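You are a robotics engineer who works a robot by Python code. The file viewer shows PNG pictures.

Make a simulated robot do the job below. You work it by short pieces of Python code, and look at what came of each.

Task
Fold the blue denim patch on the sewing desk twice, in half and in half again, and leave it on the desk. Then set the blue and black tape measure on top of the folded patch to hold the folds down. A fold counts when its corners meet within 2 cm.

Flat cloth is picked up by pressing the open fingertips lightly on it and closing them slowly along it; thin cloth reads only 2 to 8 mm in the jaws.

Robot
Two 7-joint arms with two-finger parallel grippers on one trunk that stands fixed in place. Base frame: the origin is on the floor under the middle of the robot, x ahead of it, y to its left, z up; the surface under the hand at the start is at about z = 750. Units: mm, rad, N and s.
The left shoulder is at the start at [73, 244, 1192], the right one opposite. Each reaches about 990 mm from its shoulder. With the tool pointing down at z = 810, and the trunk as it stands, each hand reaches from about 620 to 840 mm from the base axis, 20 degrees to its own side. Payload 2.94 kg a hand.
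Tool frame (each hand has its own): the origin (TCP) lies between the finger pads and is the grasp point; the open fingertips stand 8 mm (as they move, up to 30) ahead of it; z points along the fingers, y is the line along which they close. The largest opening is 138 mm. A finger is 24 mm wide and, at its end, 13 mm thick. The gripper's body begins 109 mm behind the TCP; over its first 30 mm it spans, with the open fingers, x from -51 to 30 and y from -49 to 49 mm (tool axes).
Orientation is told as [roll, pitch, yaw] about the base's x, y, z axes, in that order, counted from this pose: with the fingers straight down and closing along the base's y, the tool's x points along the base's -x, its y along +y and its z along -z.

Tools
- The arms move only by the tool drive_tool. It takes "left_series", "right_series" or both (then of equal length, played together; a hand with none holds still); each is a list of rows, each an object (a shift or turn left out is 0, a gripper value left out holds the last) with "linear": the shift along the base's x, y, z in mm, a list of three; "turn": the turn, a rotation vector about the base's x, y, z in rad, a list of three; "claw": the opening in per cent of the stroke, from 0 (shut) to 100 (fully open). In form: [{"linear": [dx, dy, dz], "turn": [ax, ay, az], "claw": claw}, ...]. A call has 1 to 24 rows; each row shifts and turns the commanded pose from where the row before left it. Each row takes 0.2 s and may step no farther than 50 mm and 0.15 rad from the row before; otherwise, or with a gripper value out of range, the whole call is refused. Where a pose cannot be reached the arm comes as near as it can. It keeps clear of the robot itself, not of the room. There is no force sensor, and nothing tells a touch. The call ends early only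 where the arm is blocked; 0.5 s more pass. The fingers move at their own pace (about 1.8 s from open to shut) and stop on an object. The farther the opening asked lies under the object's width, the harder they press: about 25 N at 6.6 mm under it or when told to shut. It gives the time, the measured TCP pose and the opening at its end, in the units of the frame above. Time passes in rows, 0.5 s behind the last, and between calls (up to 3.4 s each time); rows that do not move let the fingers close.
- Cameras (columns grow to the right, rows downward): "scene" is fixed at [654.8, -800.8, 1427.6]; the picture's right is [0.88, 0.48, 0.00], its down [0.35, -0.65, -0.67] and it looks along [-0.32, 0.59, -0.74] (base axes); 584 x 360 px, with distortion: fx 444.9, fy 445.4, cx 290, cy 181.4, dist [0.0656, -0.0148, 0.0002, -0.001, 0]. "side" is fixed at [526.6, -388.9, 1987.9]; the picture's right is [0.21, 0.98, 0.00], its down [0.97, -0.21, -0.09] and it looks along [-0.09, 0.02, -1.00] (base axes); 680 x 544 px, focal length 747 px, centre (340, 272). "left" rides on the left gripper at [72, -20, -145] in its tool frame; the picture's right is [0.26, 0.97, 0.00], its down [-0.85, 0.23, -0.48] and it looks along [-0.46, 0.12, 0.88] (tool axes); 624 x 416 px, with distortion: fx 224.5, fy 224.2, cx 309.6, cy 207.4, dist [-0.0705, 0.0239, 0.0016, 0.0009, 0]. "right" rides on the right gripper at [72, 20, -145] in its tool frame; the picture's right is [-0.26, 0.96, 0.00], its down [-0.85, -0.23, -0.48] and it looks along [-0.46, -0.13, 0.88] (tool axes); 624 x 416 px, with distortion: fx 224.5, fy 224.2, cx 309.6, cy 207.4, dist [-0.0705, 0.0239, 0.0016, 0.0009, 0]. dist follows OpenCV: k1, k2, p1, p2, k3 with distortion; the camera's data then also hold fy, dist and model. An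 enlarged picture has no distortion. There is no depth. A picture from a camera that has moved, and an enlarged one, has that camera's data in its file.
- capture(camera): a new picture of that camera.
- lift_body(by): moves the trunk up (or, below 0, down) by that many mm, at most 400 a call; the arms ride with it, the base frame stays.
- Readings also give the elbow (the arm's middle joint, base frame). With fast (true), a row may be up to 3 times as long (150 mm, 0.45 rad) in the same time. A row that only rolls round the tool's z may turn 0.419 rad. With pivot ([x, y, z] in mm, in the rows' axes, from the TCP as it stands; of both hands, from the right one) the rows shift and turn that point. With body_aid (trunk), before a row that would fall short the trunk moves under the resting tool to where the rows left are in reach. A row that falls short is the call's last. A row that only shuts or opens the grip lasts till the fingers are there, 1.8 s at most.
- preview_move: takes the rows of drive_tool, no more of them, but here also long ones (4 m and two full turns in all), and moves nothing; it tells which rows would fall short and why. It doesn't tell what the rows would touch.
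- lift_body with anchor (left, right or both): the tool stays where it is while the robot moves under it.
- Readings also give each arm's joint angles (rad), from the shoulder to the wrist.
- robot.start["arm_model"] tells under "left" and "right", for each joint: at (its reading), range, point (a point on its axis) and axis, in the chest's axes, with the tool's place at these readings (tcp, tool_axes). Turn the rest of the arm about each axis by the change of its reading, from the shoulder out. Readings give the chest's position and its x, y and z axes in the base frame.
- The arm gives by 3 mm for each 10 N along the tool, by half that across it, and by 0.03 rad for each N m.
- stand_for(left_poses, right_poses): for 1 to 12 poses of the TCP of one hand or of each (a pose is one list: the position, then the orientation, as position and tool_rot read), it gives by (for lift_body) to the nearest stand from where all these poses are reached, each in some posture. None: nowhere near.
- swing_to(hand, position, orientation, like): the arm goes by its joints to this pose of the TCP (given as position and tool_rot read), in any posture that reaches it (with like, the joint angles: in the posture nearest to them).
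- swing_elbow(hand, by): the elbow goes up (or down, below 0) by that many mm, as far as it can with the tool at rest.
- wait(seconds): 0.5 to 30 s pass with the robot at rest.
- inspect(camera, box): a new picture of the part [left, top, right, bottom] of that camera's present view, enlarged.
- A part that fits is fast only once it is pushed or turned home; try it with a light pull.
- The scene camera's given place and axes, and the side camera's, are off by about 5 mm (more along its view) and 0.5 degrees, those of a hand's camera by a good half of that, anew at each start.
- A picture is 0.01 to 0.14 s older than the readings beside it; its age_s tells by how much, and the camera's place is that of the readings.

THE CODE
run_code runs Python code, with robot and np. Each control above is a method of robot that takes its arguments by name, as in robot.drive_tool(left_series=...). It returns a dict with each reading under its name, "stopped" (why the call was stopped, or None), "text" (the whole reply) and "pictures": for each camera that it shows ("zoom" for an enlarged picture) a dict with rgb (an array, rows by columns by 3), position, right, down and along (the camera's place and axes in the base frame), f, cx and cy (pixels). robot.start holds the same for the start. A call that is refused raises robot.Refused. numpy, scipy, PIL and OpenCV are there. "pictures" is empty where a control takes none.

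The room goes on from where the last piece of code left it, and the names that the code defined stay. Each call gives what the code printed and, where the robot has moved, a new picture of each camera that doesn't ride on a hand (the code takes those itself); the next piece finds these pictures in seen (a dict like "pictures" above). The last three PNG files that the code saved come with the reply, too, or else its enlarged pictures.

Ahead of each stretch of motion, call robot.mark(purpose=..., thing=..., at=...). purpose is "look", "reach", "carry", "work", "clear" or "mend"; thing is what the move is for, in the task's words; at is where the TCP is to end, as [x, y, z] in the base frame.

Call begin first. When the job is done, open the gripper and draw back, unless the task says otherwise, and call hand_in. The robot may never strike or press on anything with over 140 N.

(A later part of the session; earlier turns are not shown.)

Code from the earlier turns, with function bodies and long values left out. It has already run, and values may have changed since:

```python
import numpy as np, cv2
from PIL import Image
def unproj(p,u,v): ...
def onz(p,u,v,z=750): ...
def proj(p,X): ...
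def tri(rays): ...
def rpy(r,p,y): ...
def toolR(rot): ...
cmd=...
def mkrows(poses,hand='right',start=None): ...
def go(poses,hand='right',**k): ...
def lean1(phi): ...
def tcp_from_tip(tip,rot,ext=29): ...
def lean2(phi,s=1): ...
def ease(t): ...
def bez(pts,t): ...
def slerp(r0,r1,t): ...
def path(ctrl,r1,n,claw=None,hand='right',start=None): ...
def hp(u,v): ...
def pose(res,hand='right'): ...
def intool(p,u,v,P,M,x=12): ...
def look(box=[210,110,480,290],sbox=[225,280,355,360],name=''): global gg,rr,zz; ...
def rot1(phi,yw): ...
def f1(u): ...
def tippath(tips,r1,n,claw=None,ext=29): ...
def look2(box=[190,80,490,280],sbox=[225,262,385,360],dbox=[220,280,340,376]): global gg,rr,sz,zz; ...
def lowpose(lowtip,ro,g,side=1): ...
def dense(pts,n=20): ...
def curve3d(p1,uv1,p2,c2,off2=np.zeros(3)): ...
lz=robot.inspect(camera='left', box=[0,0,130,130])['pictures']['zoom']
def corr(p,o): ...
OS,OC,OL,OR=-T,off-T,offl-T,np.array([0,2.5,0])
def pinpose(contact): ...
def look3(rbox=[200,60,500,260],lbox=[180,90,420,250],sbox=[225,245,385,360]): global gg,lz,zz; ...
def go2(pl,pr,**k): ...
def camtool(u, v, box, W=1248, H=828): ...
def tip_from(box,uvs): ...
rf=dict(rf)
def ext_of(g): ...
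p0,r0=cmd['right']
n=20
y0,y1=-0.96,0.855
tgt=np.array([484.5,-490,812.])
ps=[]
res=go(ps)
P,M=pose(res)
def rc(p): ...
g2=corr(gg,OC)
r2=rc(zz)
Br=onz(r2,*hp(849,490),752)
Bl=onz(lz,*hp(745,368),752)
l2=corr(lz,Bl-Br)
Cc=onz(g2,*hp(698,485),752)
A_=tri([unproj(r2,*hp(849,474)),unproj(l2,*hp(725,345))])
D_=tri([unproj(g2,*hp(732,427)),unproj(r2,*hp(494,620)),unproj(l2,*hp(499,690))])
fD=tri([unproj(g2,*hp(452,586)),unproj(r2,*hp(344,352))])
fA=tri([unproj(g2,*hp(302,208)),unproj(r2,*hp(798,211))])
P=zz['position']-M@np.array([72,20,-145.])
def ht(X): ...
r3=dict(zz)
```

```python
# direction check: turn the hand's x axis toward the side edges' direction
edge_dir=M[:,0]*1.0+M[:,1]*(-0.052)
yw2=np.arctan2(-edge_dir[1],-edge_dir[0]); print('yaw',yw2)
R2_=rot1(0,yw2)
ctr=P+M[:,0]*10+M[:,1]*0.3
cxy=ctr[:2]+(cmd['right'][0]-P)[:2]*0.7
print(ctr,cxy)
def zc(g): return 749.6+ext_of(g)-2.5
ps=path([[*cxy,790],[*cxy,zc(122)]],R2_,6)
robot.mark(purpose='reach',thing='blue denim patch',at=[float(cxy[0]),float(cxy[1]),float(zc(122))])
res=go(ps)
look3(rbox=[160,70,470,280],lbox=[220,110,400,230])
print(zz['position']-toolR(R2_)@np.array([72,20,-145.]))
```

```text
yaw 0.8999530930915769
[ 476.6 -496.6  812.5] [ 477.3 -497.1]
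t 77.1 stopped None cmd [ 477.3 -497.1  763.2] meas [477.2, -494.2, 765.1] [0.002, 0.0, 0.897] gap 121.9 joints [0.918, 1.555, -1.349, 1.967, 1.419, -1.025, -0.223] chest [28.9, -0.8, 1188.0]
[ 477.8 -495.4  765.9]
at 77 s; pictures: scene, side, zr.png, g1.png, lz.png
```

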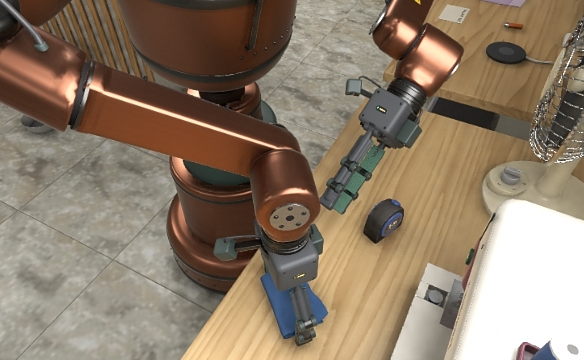

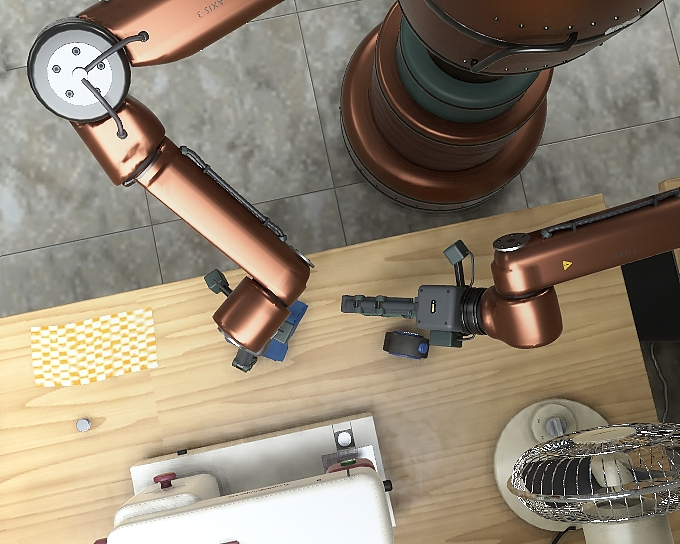

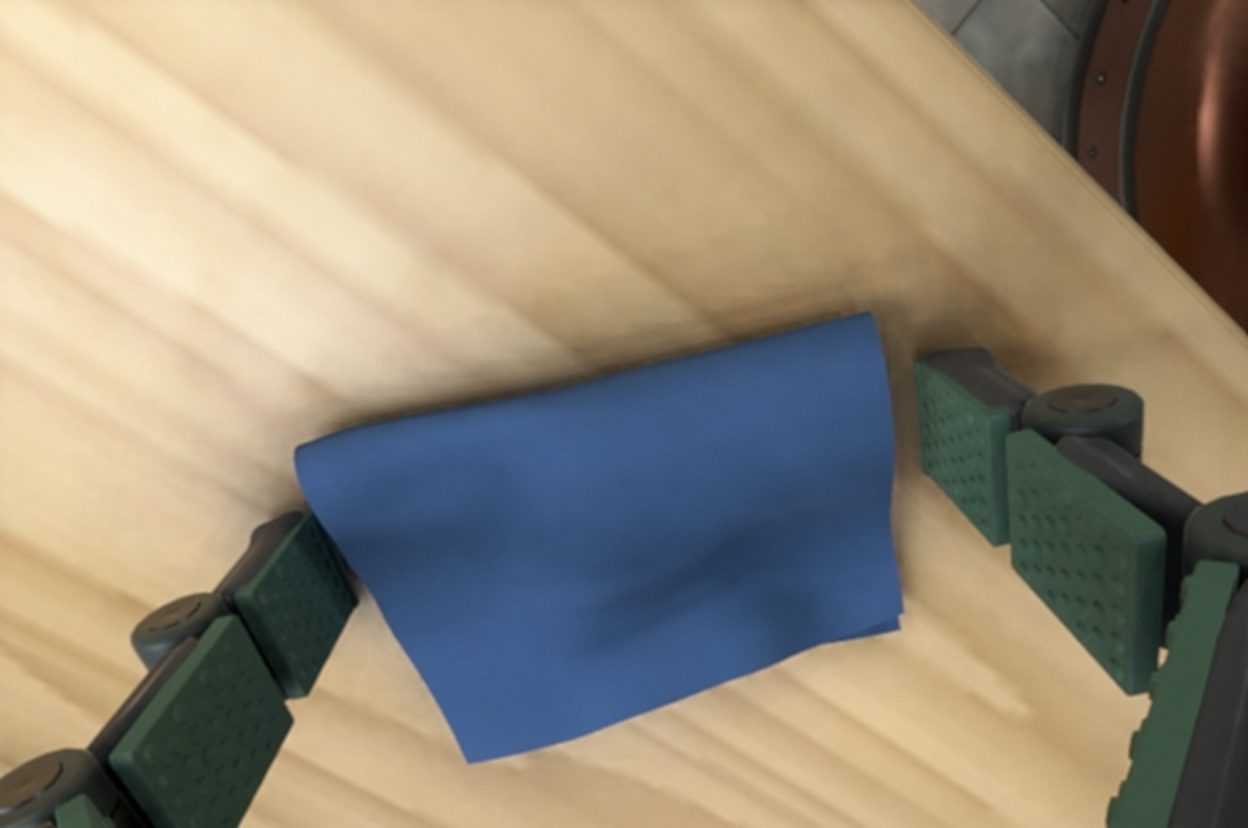

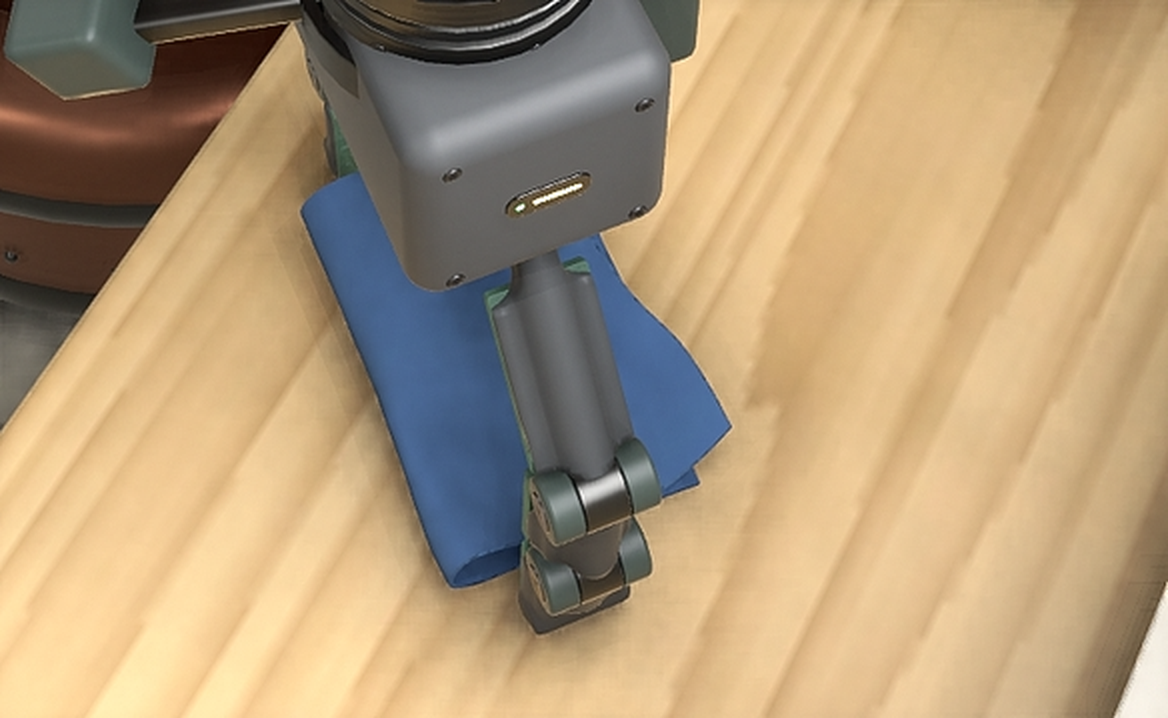

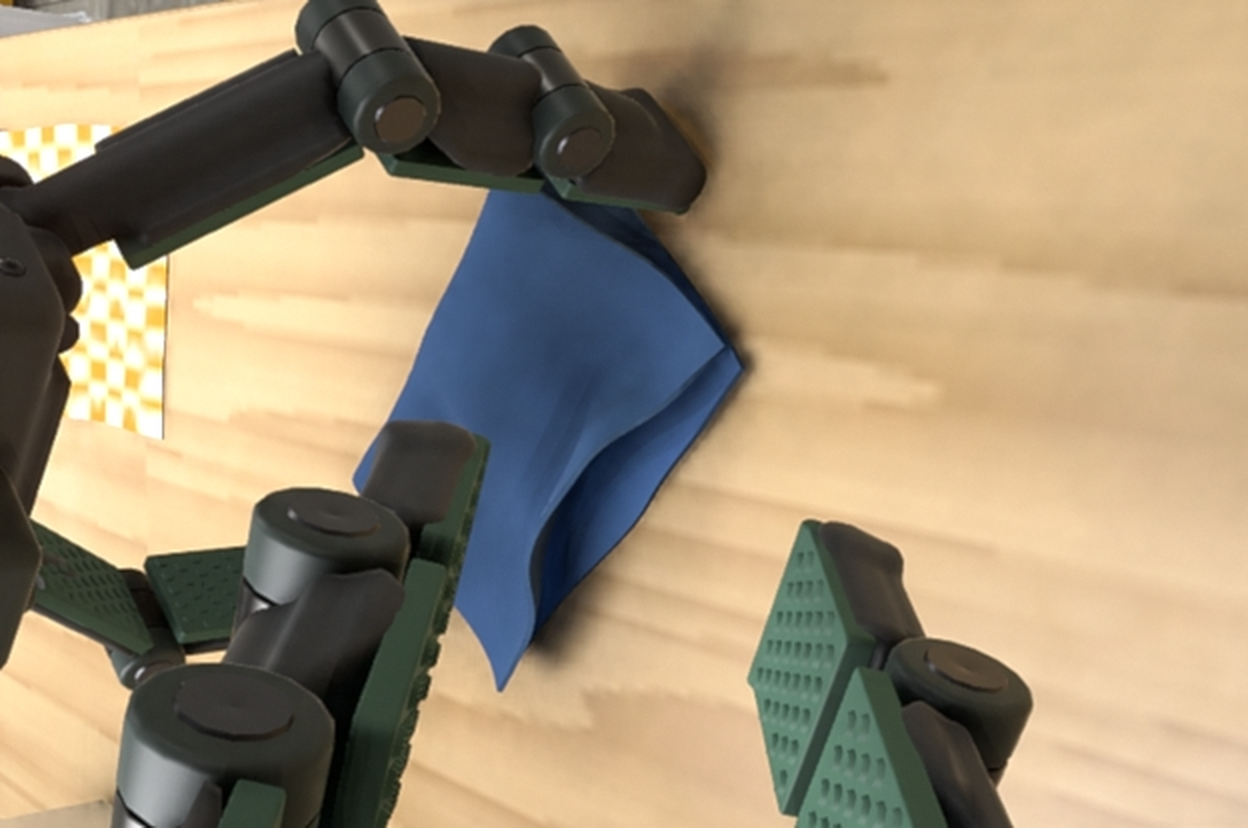

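```python
robot.mark(purpose='work',thing='blue denim patch',at=[float(cxy[0]),float(cxy[1]),float(zc(7))])
ps=[([*cxy,zc(g)],R2_,g/1.382) for g in np.linspace(122,82,11)[1:]]
res=go(ps)
look3(rbox=[160,70,470,280],lbox=[220,110,400,230])
print(zz['position']-toolR(R2_)@np.array([72,20,-145.]))
```

```text
t 79.7 stopped None cmd [ 477.3 -497.1  774.2] meas [475.2, -496.4, 777.4] [0.0, 0.0, 0.897] gap 80.4 joints [0.927, 1.574, -1.339, 1.983, 1.433, -1.04, -0.229] chest [29.1, -1.0, 1187.9]
[ 476.4 -495.8  777.8]
at 80 s; pictures: scene, side, zr.png, g1.png, lz.png
```

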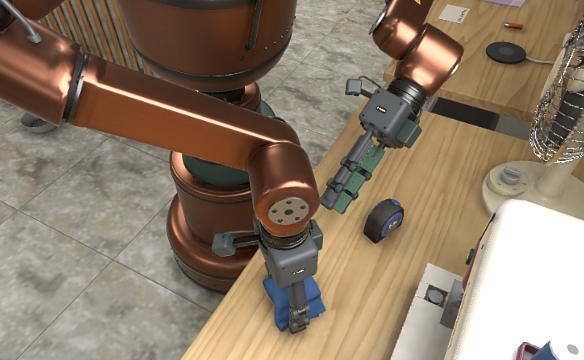

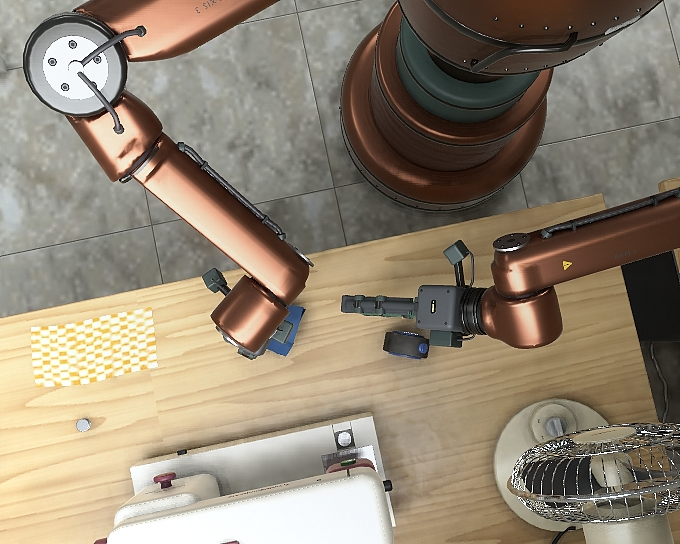

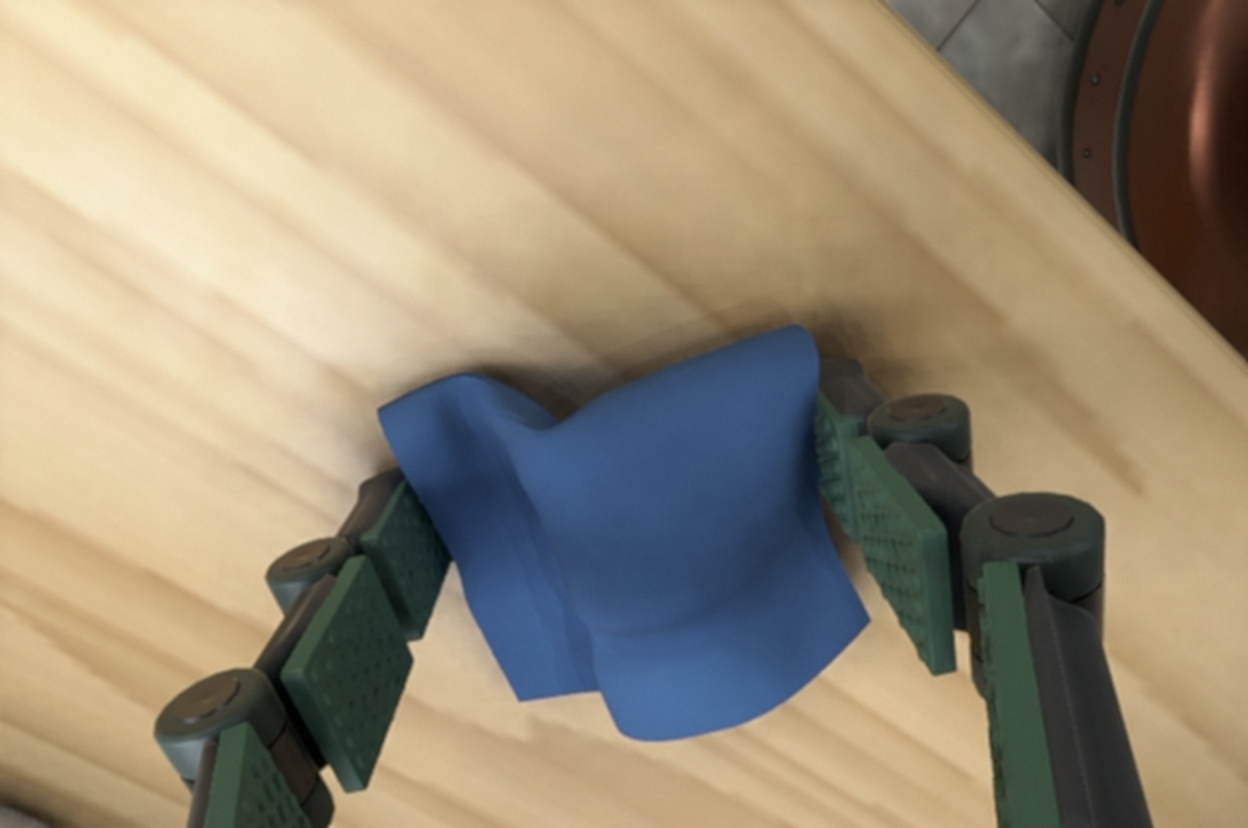

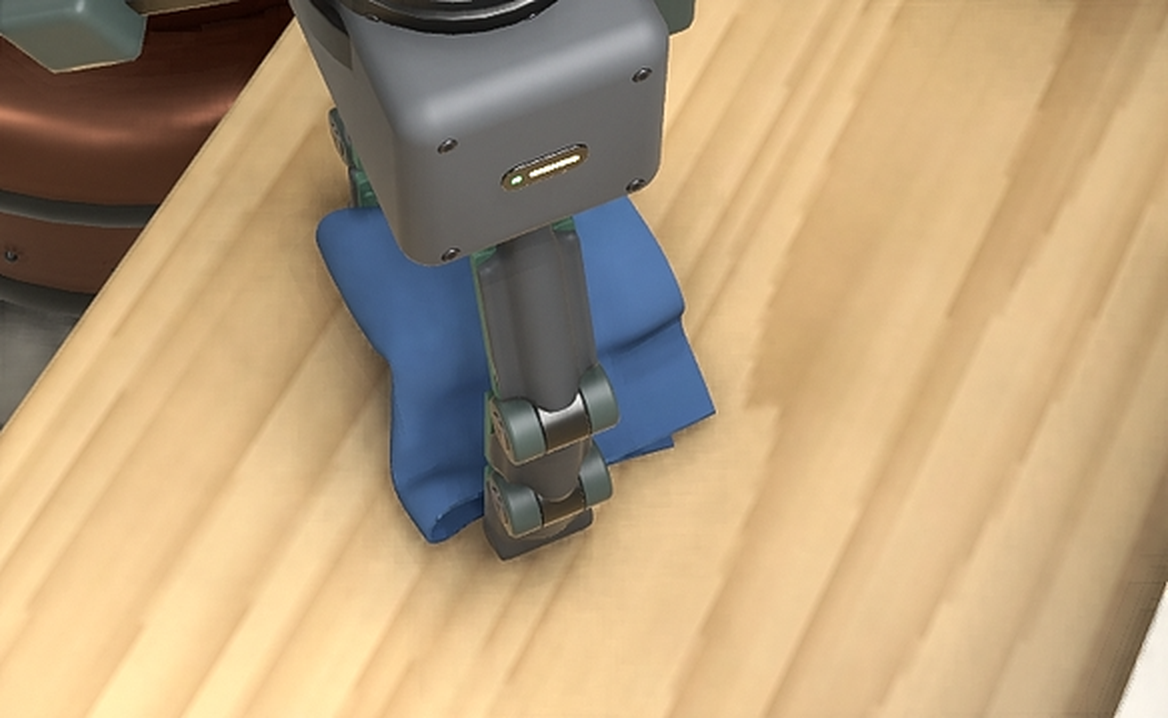

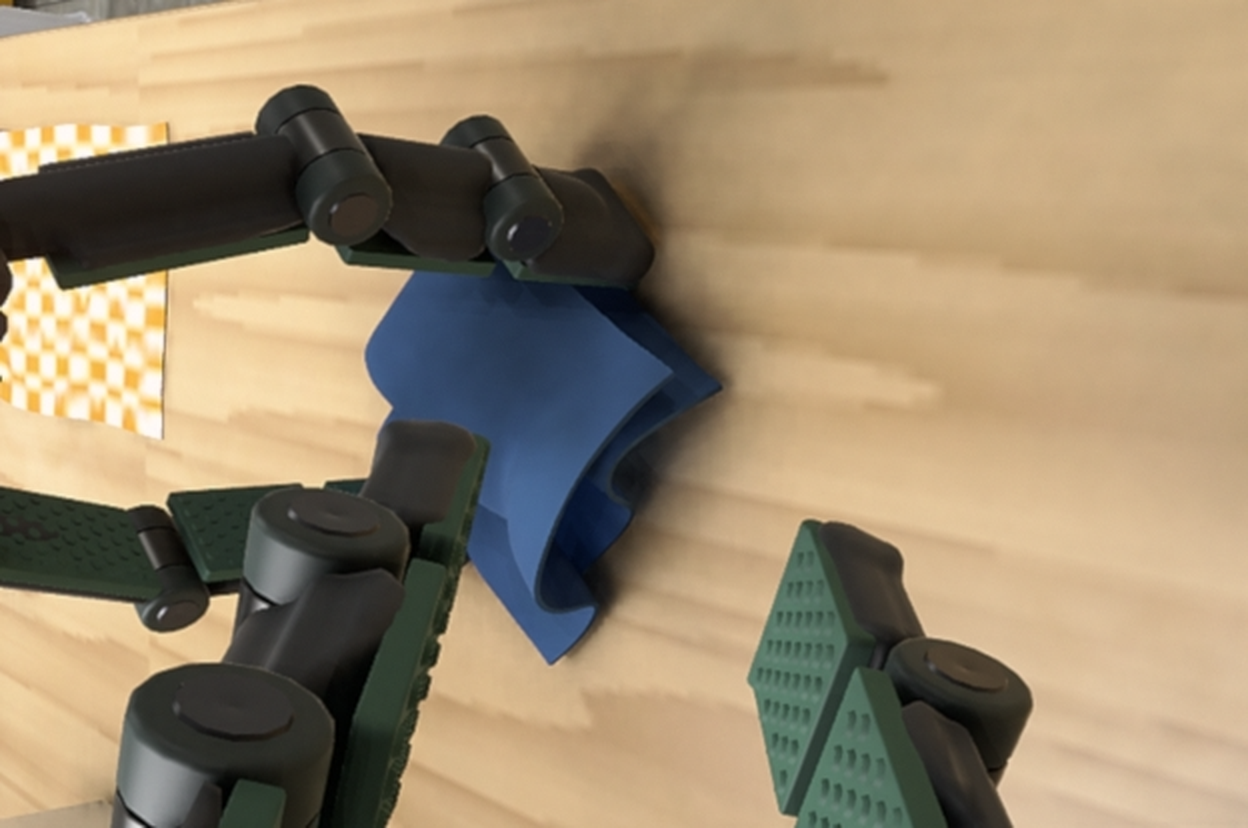

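```python
lb=robot.inspect(camera='left', box=[262,150,352,210])['pictures']['zoom']
Image.fromarray(lb['rgb']).resize((1248,828),Image.LANCZOS).save('lb.png')
rb=robot.inspect(camera='right', box=[235,135,400,265])['pictures']['zoom']
Image.fromarray(rb['rgb']).resize((1248,828),Image.LANCZOS).save('rb.png')
sb=robot.inspect(camera='side', box=[225,280,325,360])['pictures']['zoom']
Image.fromarray(sb['rgb']).resize((1360,1088),Image.LANCZOS).save('sb.png')
M=toolR(R2_); P=zz['position']-M@np.array([72,20,-145.])
OL2=Bl-Br
g2=corr(gg,OC); r2=rc(zz); l2=corr(lz,OL2)
def c3(p1,uv1,p2,c2):
    rays2=[unproj(p2,*hp(*q)) for q in dense(c2)]
    for uv in uv1:
        ra=unproj(p1,*hp(*uv))
        best=min((tri([ra,rb_]) for rb_ in rays2),key=lambda t:t[1][0])
        print(uv,ht(best[0]),round(best[1][0],1))
print('A',ht(tri([unproj(r2,*hp(870,621)),unproj(l2,*hp(672,373))])[0]),'B',ht(onz(l2,*hp(722,388),752)))
print('D',ht(tri([unproj(r2,*hp(520,701)),unproj(l2,*hp(553,664)),unproj(g2,*hp(716,413))])[0]),'C',ht(onz(g2,*hp(674,446),752)))
c3(l2,[(630,420),(590,470),(560,520),(541,570),(540,598),(565,610),(594,607),(580,640)],r2,[(870,621),(820,670),(760,715),(700,735),(650,741),(620,735),(605,705),(598,690),(560,697),(520,701)])
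print('fD',ht(tri([unproj(g2,*hp(433,542)),unproj(r2,*hp(378,410))])[0]),'fA',ht(tri([unproj(g2,*hp(318,230)),unproj(r2,*hp(797,325))])[0]),'kink',ht(tri([unproj(g2,*hp(388,361)),unproj(r2,*hp(550,430))])[0]))
```

```text
A [-43.9  47.7 765.3] B [-46.3  46.6 752. ]
D [-52.7 -37.5 753. ] C [-38.5 -40.9 752. ]
(630, 420) [-46.2  38.2 771.5] 0.1
(590, 470) [-49.1  27.1 777. ] 0.1
(560, 520) [-51.9  16.1 780. ] 0.1
(541, 570) [-54.1   3.  778.9] 0.0
(540, 598) [-47.5 -16.3 764.4] 0.0
(565, 610) [-59.8  -4.2 771.8] 0.0
(594, 607) [-63.1   0.1 768.5] 0.1
(580, 640) [-60.1 -16.2 760.7] 0.0
fD [ 28.2 -42.3 756.9] fA [ 26.6  41.3 771.6] kink [ 24.3  -5.4 782.8]
at 80 s; pictures: lb.png, rb.png, sb.png
```

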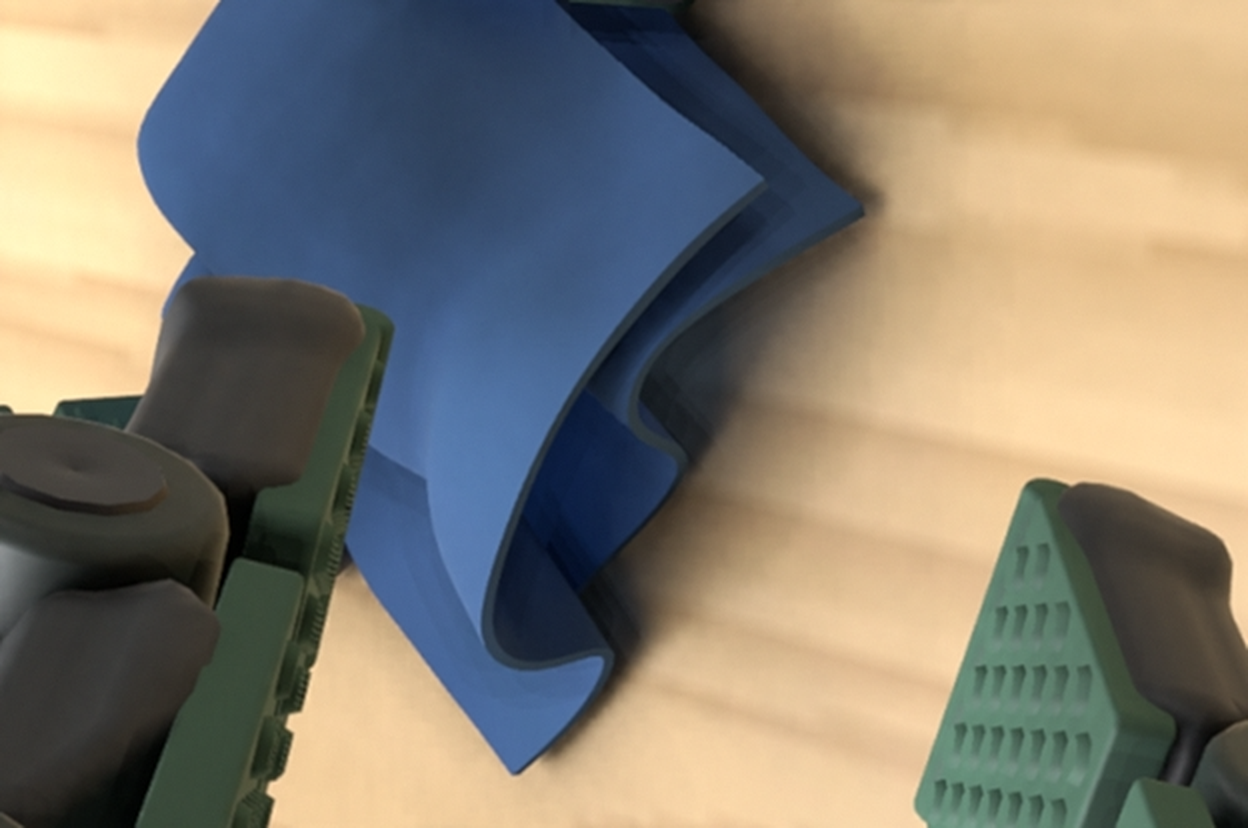

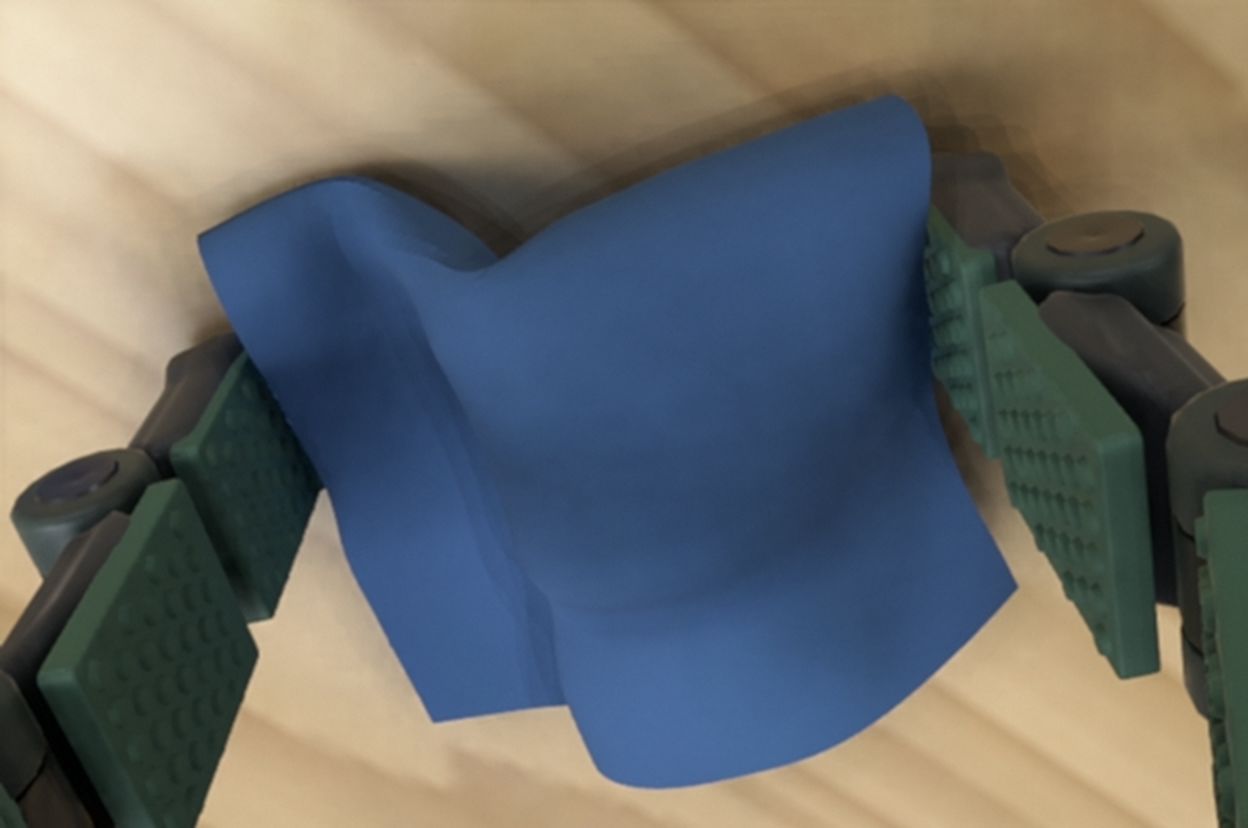

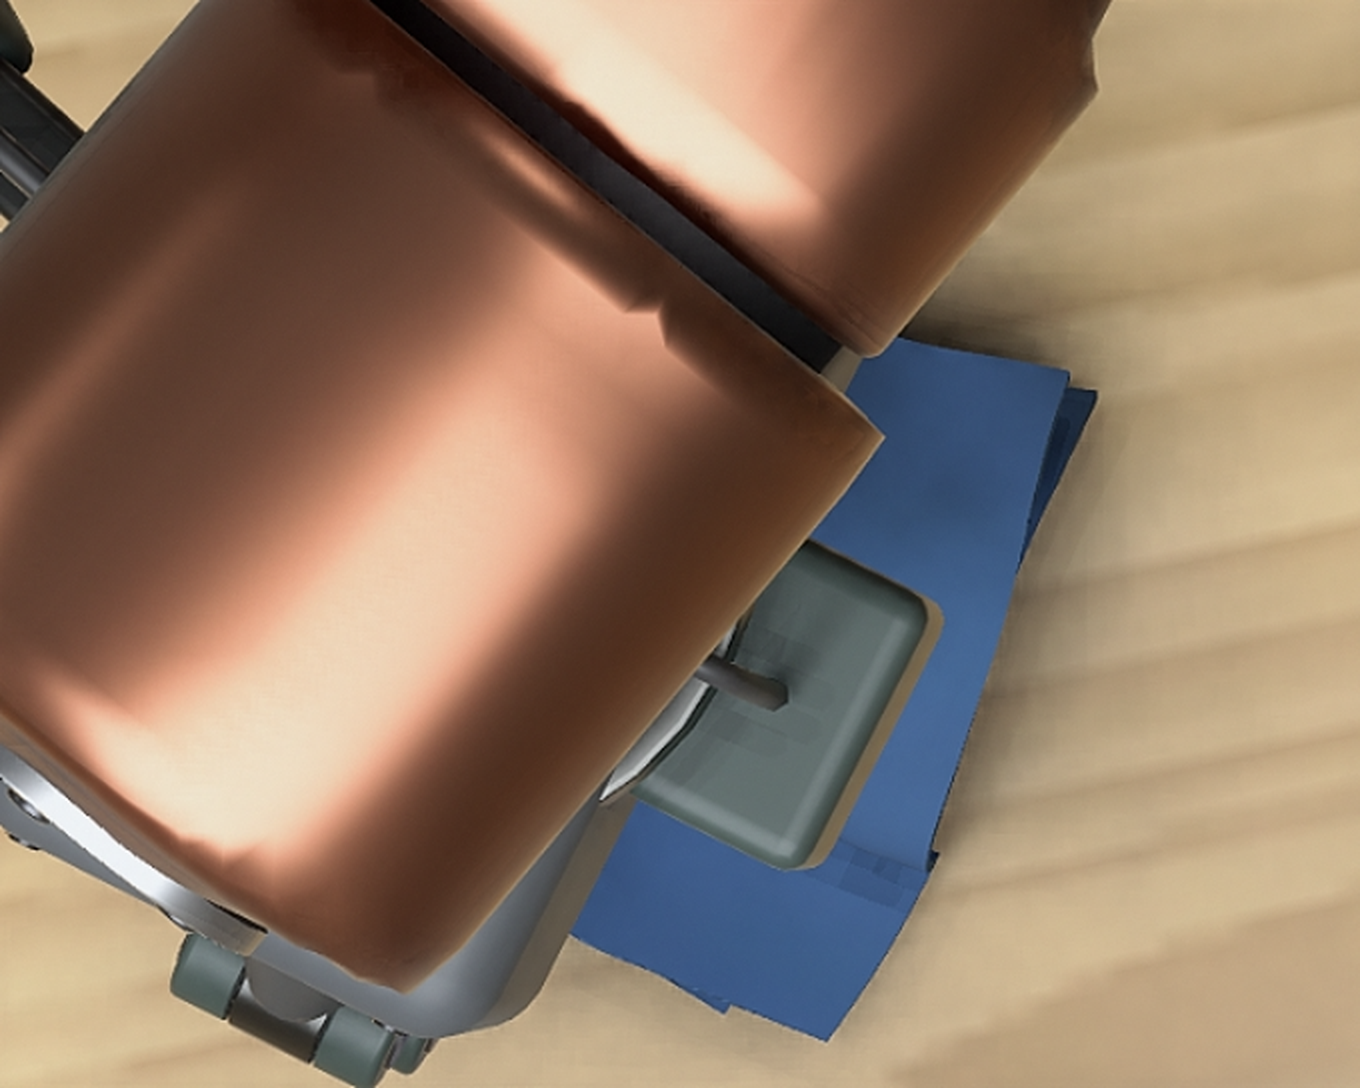

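```python
gs=[86,90,90,90,78,62,50,42,42]
zs=[0,3,10,22,34,41,43,43,43]
ps=[([*cxy,749.6+ext_of(g)-1+dz],R2_,g/1.382) for g,dz in zip(gs,zs)]
robot.mark(purpose='mend',thing='blue denim patch',at=[float(x) for x in ps[-1][0]])
res=go(ps)
look3(rbox=[200,100,440,270],lbox=[240,125,390,225])
```

```text
t 82.5 stopped None cmd [ 477.3 -497.1  821.6] meas [476.7, -495.4, 823.8] [-0.003, -0.005, 0.899] gap 42.0 joints [0.97, 1.641, -1.292, 2.037, 1.506, -1.105, -0.246] chest [29.4, -1.3, 1187.9]
at 83 s; pictures: scene, side, zr.png, g1.png, lz.png
```

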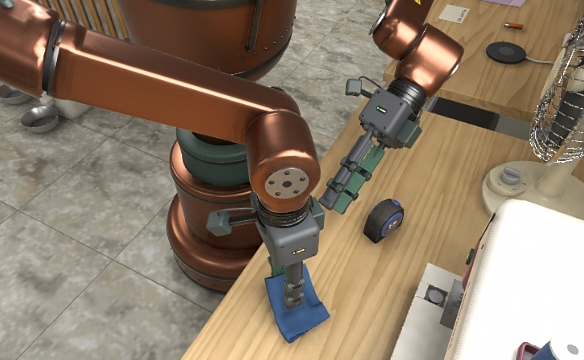

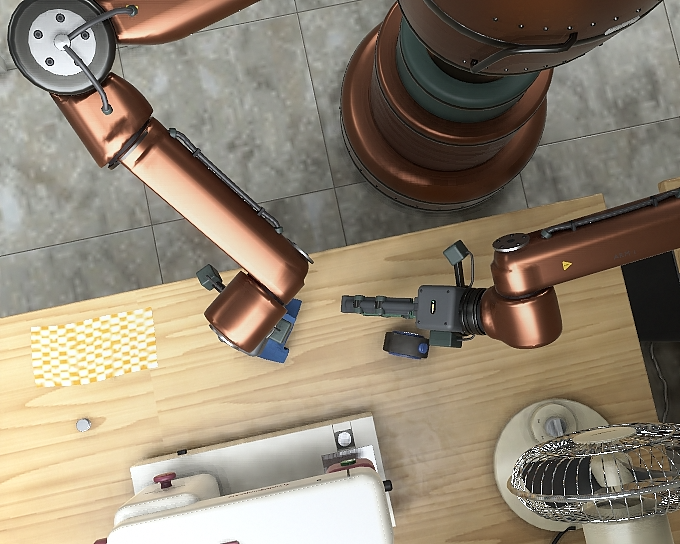

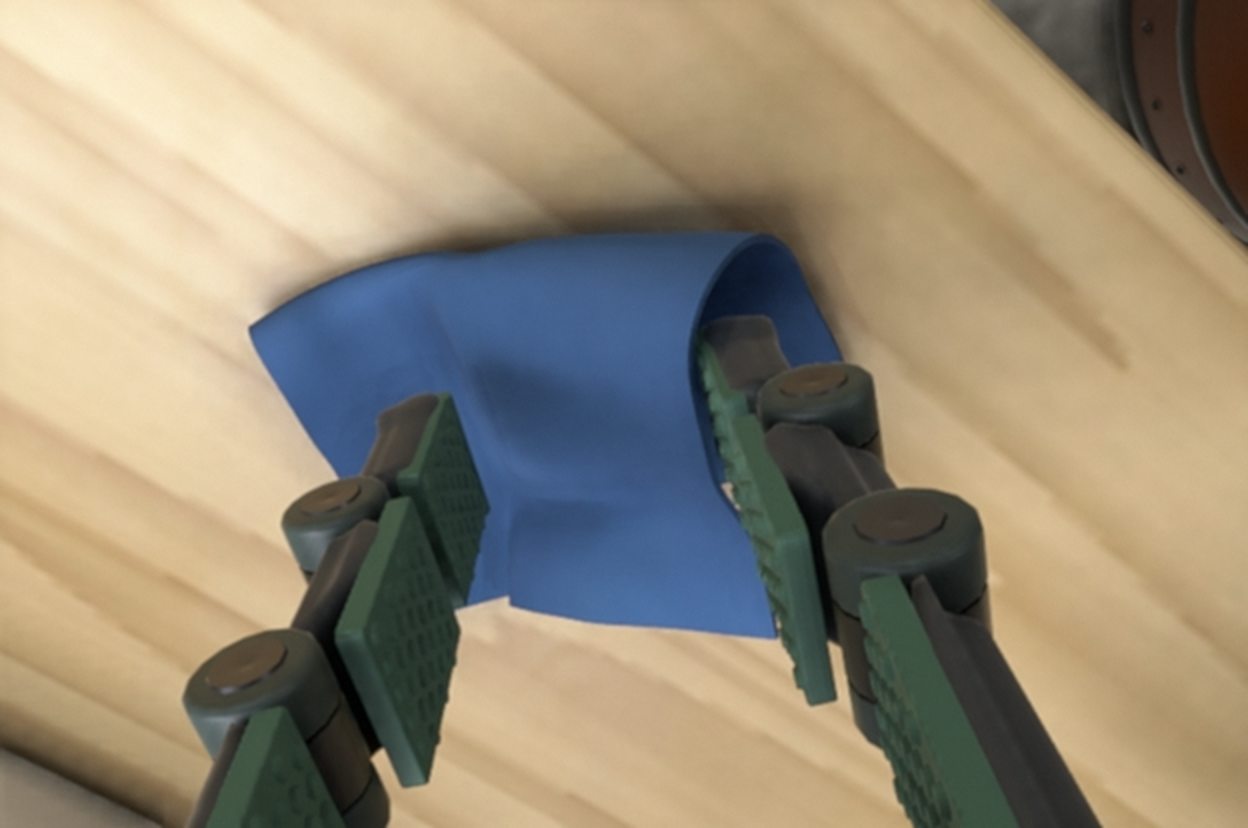

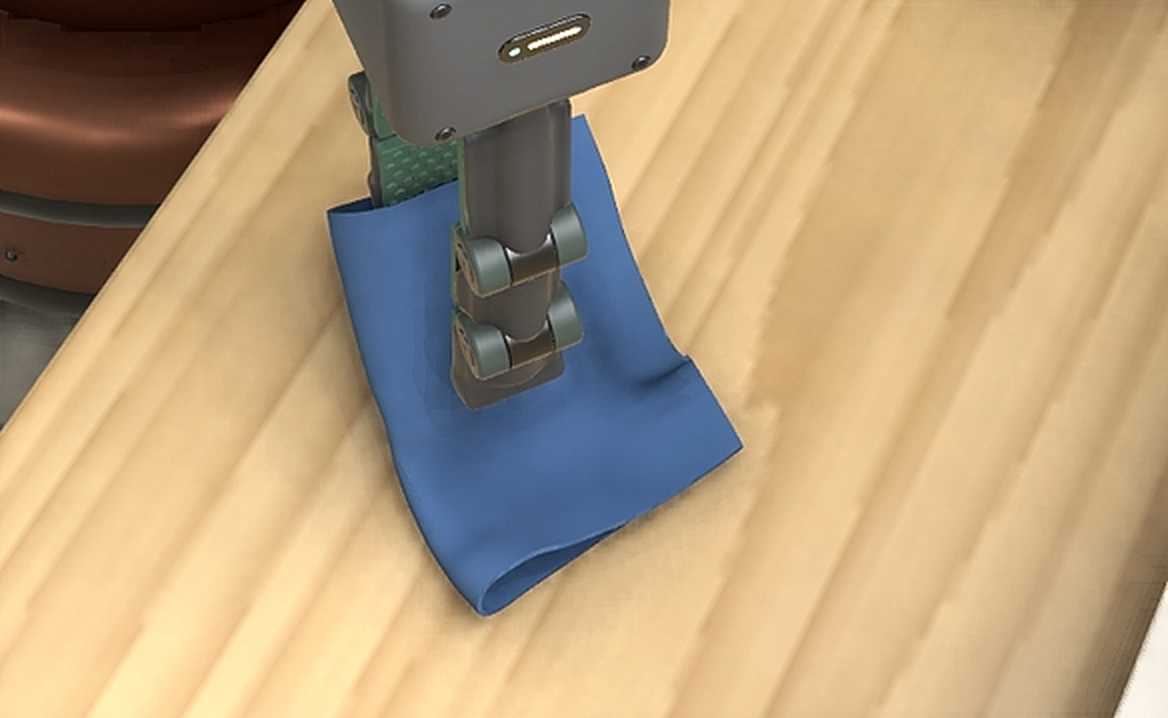

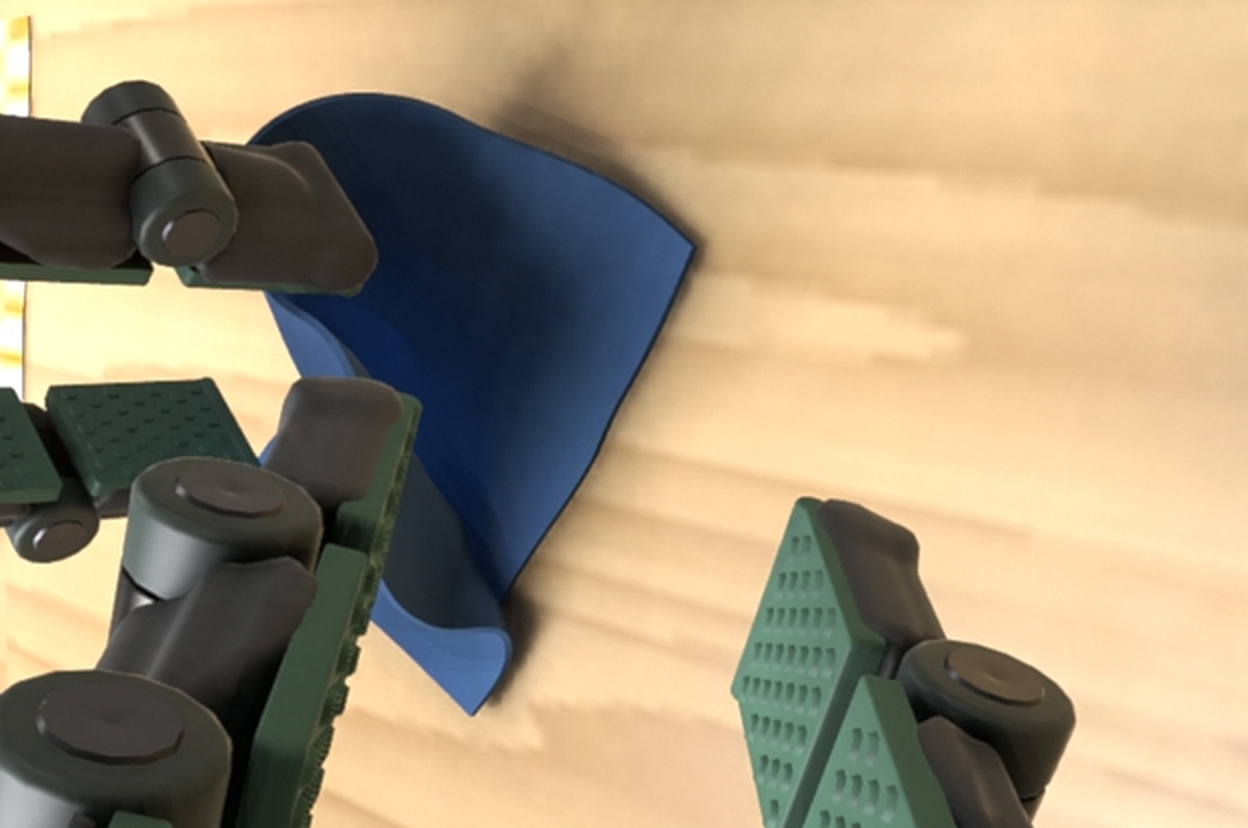

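```python
gs=[48,60,74,88,102,114,122]
zs=[43,42,41,40,39,38,38]
ps=[([*cxy,749.6+ext_of(g)-1+dz],R2_,g/1.382) for g,dz in zip(gs,zs)]
robot.mark(purpose='mend',thing='blue denim patch',at=[float(x) for x in ps[-1][0]])
res=go(ps)
look3(rbox=[160,70,470,280],lbox=[220,110,400,230])
```

```text
t 84.6 stopped None cmd [ 477.3 -497.1  802.7] meas [475.1, -496.5, 803.4] [0.004, -0.002, 0.897] gap 122.2 joints [0.946, 1.613, -1.302, 2.014, 1.48, -1.079, -0.243] chest [29.4, -1.3, 1187.9]
at 85 s; pictures: scene, side, zr.png, g1.png, lz.png
```

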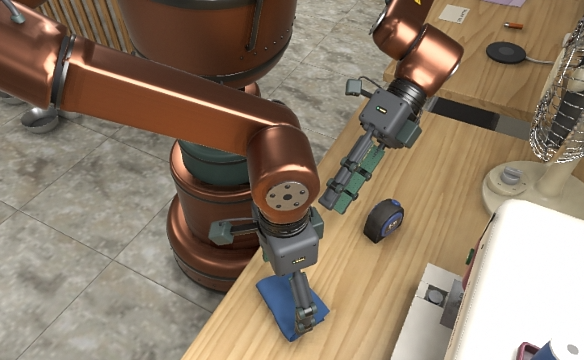

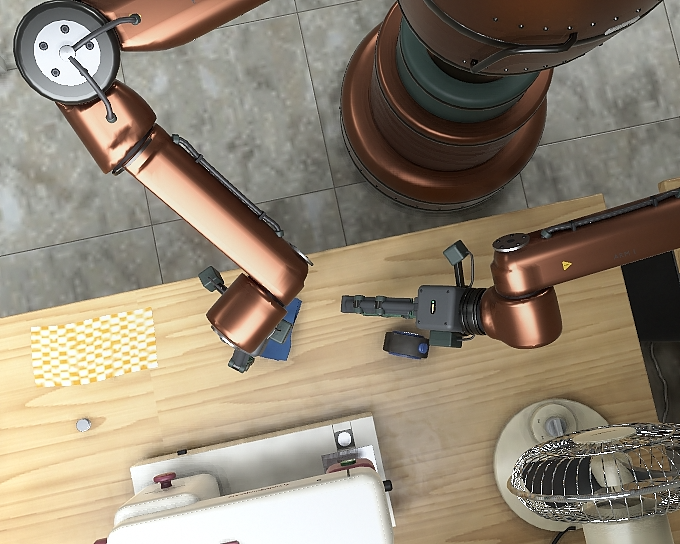

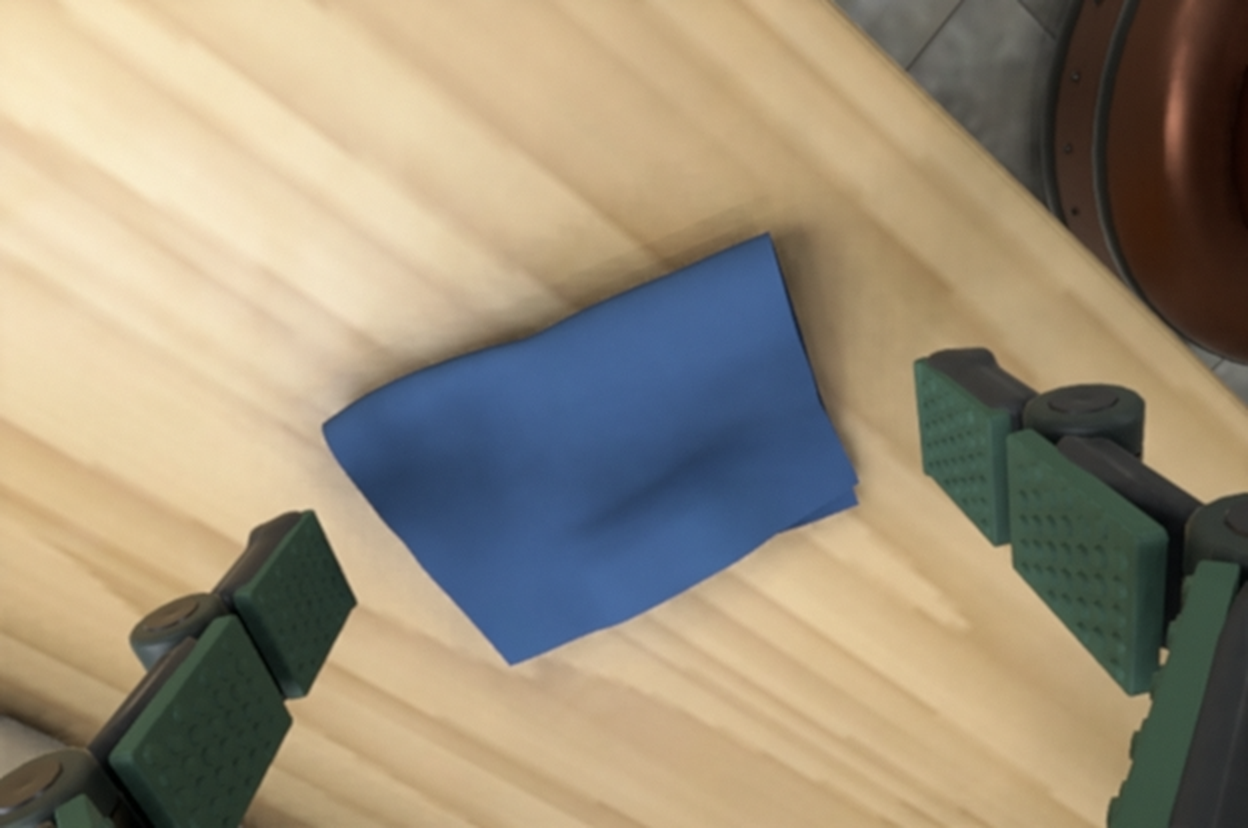

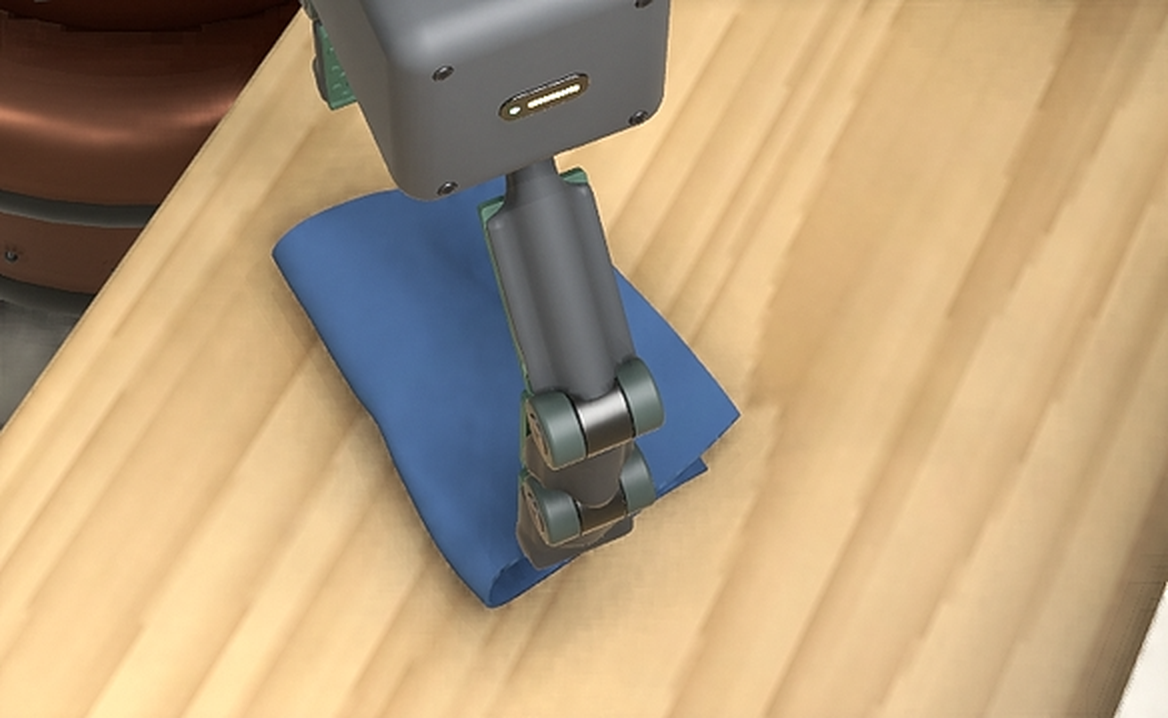

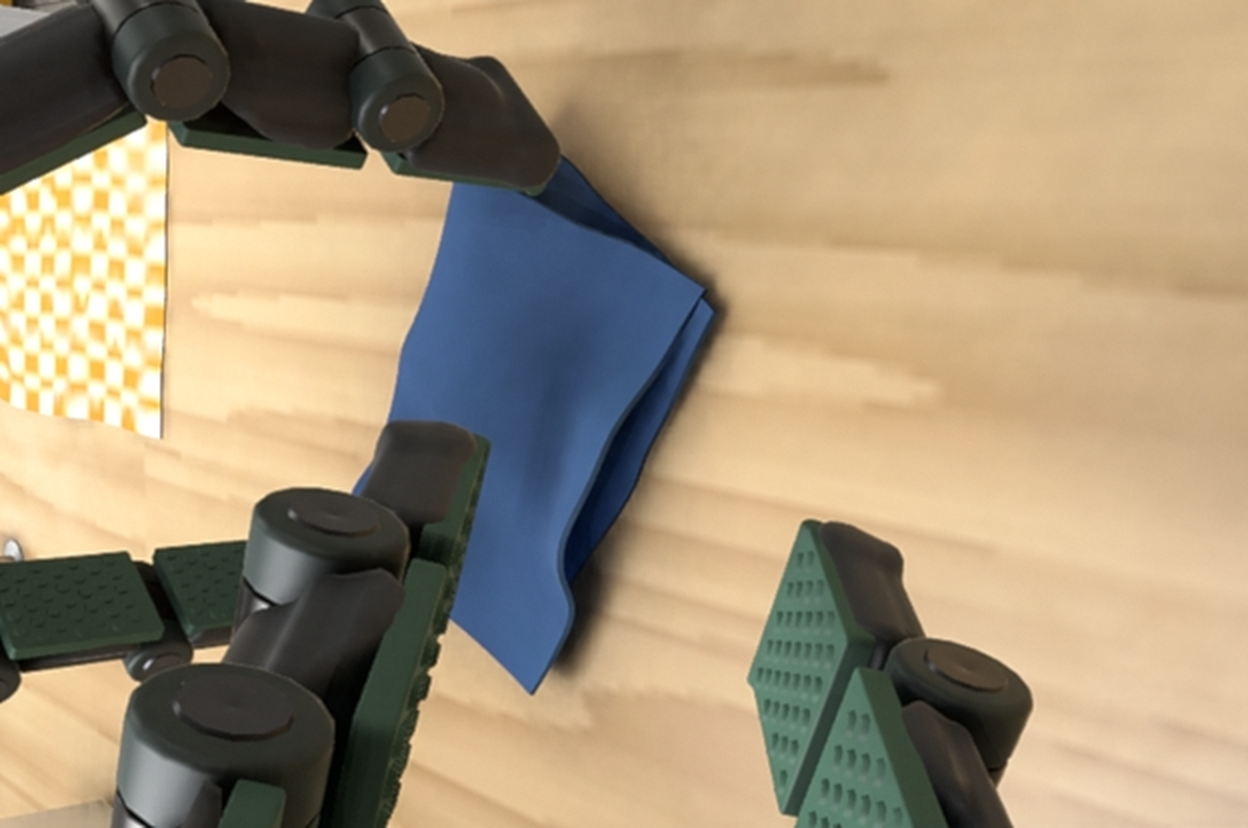

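```python
M=toolR(R2_); P=zz['position']-M@np.array([72,20,-145.]); print(P)
g2=corr(gg,OC); r2=rc(zz)
Br=onz(r2,*hp(857,503),752); Bl=onz(lz,*hp(714,311),752); l2=corr(lz,Bl-Br); print(Bl-Br)
Cc=onz(g2,*hp(708,471),752)
A_=tri([unproj(r2,*hp(858,483)),unproj(l2,*hp(705,290))]); D_=tri([unproj(g2,*hp(740,415)),unproj(r2,*hp(512,665)),unproj(l2,*hp(532,693))])
fD=tri([unproj(g2,*hp(491,607)),unproj(r2,*hp(322,427))]); fA=tri([unproj(g2,*hp(273,250)),unproj(r2,*hp(769,233))])
for k,X in [('A',A_[0]),('B',Br),('C',Cc),('D',D_[0]),('fA',fA[0]),('fD',fD[0])]: print(k,X,ht(X))
print(A_[1],D_[1],fD[1],fA[1])
for uv,z in [((780,290),772),((800,345),766),((823,410),758)]: print('A edge',ht(onz(r2,*hp(*uv),z)))
for uv,z in [((345,475),767),((400,535),760),((455,600),757)]: print('D edge',ht(onz(r2,*hp(*uv),z)))
```

```text
[ 477.5 -496.   804.5]
[ 4.  -5.2  0. ]
A [ 452.  -434.8  751.4] [-32.1  58.1 751.4]
B [ 456.  -431.3  752. ] [-37.3  57.1 752. ]
C [ 542.9 -493.1  752. ] [-42.9 -49.4 752. ]
D [ 546.2 -477.2  757.2] [-57.5 -42.1 757.2]
fA [ 419.1 -498.3  767.1] [ 38.   44.4 767.1]
fD [ 513.6 -552.9  761.3] [ 22.1 -63.6 761.3]
[np.float64(0.1507910805255498), np.float64(0.1507910805254018)] [np.float64(2.0115808154506225), np.float64(1.7579259574912158), np.float64(1.2949589736748979)] [np.float64(0.7391709684251925), np.float64(0.7391709684251571)] [np.float64(0.7809225545691719), np.float64(0.780922554569278)]
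A edge [ 26.6  44.  772. ]
A edge [ 12.2  47.1 766. ]
A edge [ -7.3  51.2 758. ]
D edge [ 10.5 -60.9 767. ]
D edge [-10.9 -57.2 760. ]
D edge [-34.5 -51.6 757. ]
at 85 s; pictures: none, as the robot has not moved
```

```python
yw3=yw2+np.radians(10); R3=rot1(0,yw3); M3=toolR(R3)
c3xy=(P+M[:,0]*2.4+M[:,1]*(-3.4))[:2]+np.array([0.5,-1.2])
p0,r0=cmd['right']
gs=[112,98,83,68,54,43,37,37,37,37,37]
zt=[787,787,787,787,786,784,779,772,765,760,758]
ps=[]
for i,(g,z) in enumerate(zip(gs,zt)):
    e=ease(min(1,(i+1)/7))
    ps.append(([*(p0[:2]+(c3xy-p0[:2])*e),z+ext_of(g)],slerp(r0,R3,e),g/1.382))
ps+=path([np.array(ps[-1][0])+M3[:,0]*14],R3,6,start=(np.array(ps[-1][0]),R3))
robot.mark(purpose='reach',thing='blue denim patch',at=[float(x) for x in ps[-1][0]])
res=go(ps)
look3(rbox=[190,110,450,290],lbox=[220,110,400,230])
```

```text
t 88.3 stopped None cmd [ 472.5 -513.5  787.9] meas [472.0, -511.9, 789.5] [0.002, -0.004, 1.07] gap 36.9 joints [0.932, 1.621, -1.33, 1.986, 1.478, -1.038, -0.45] chest [29.8, -1.2, 1185.9]
at 88 s; pictures: scene, side, zr.png, g1.png, lz.png
```

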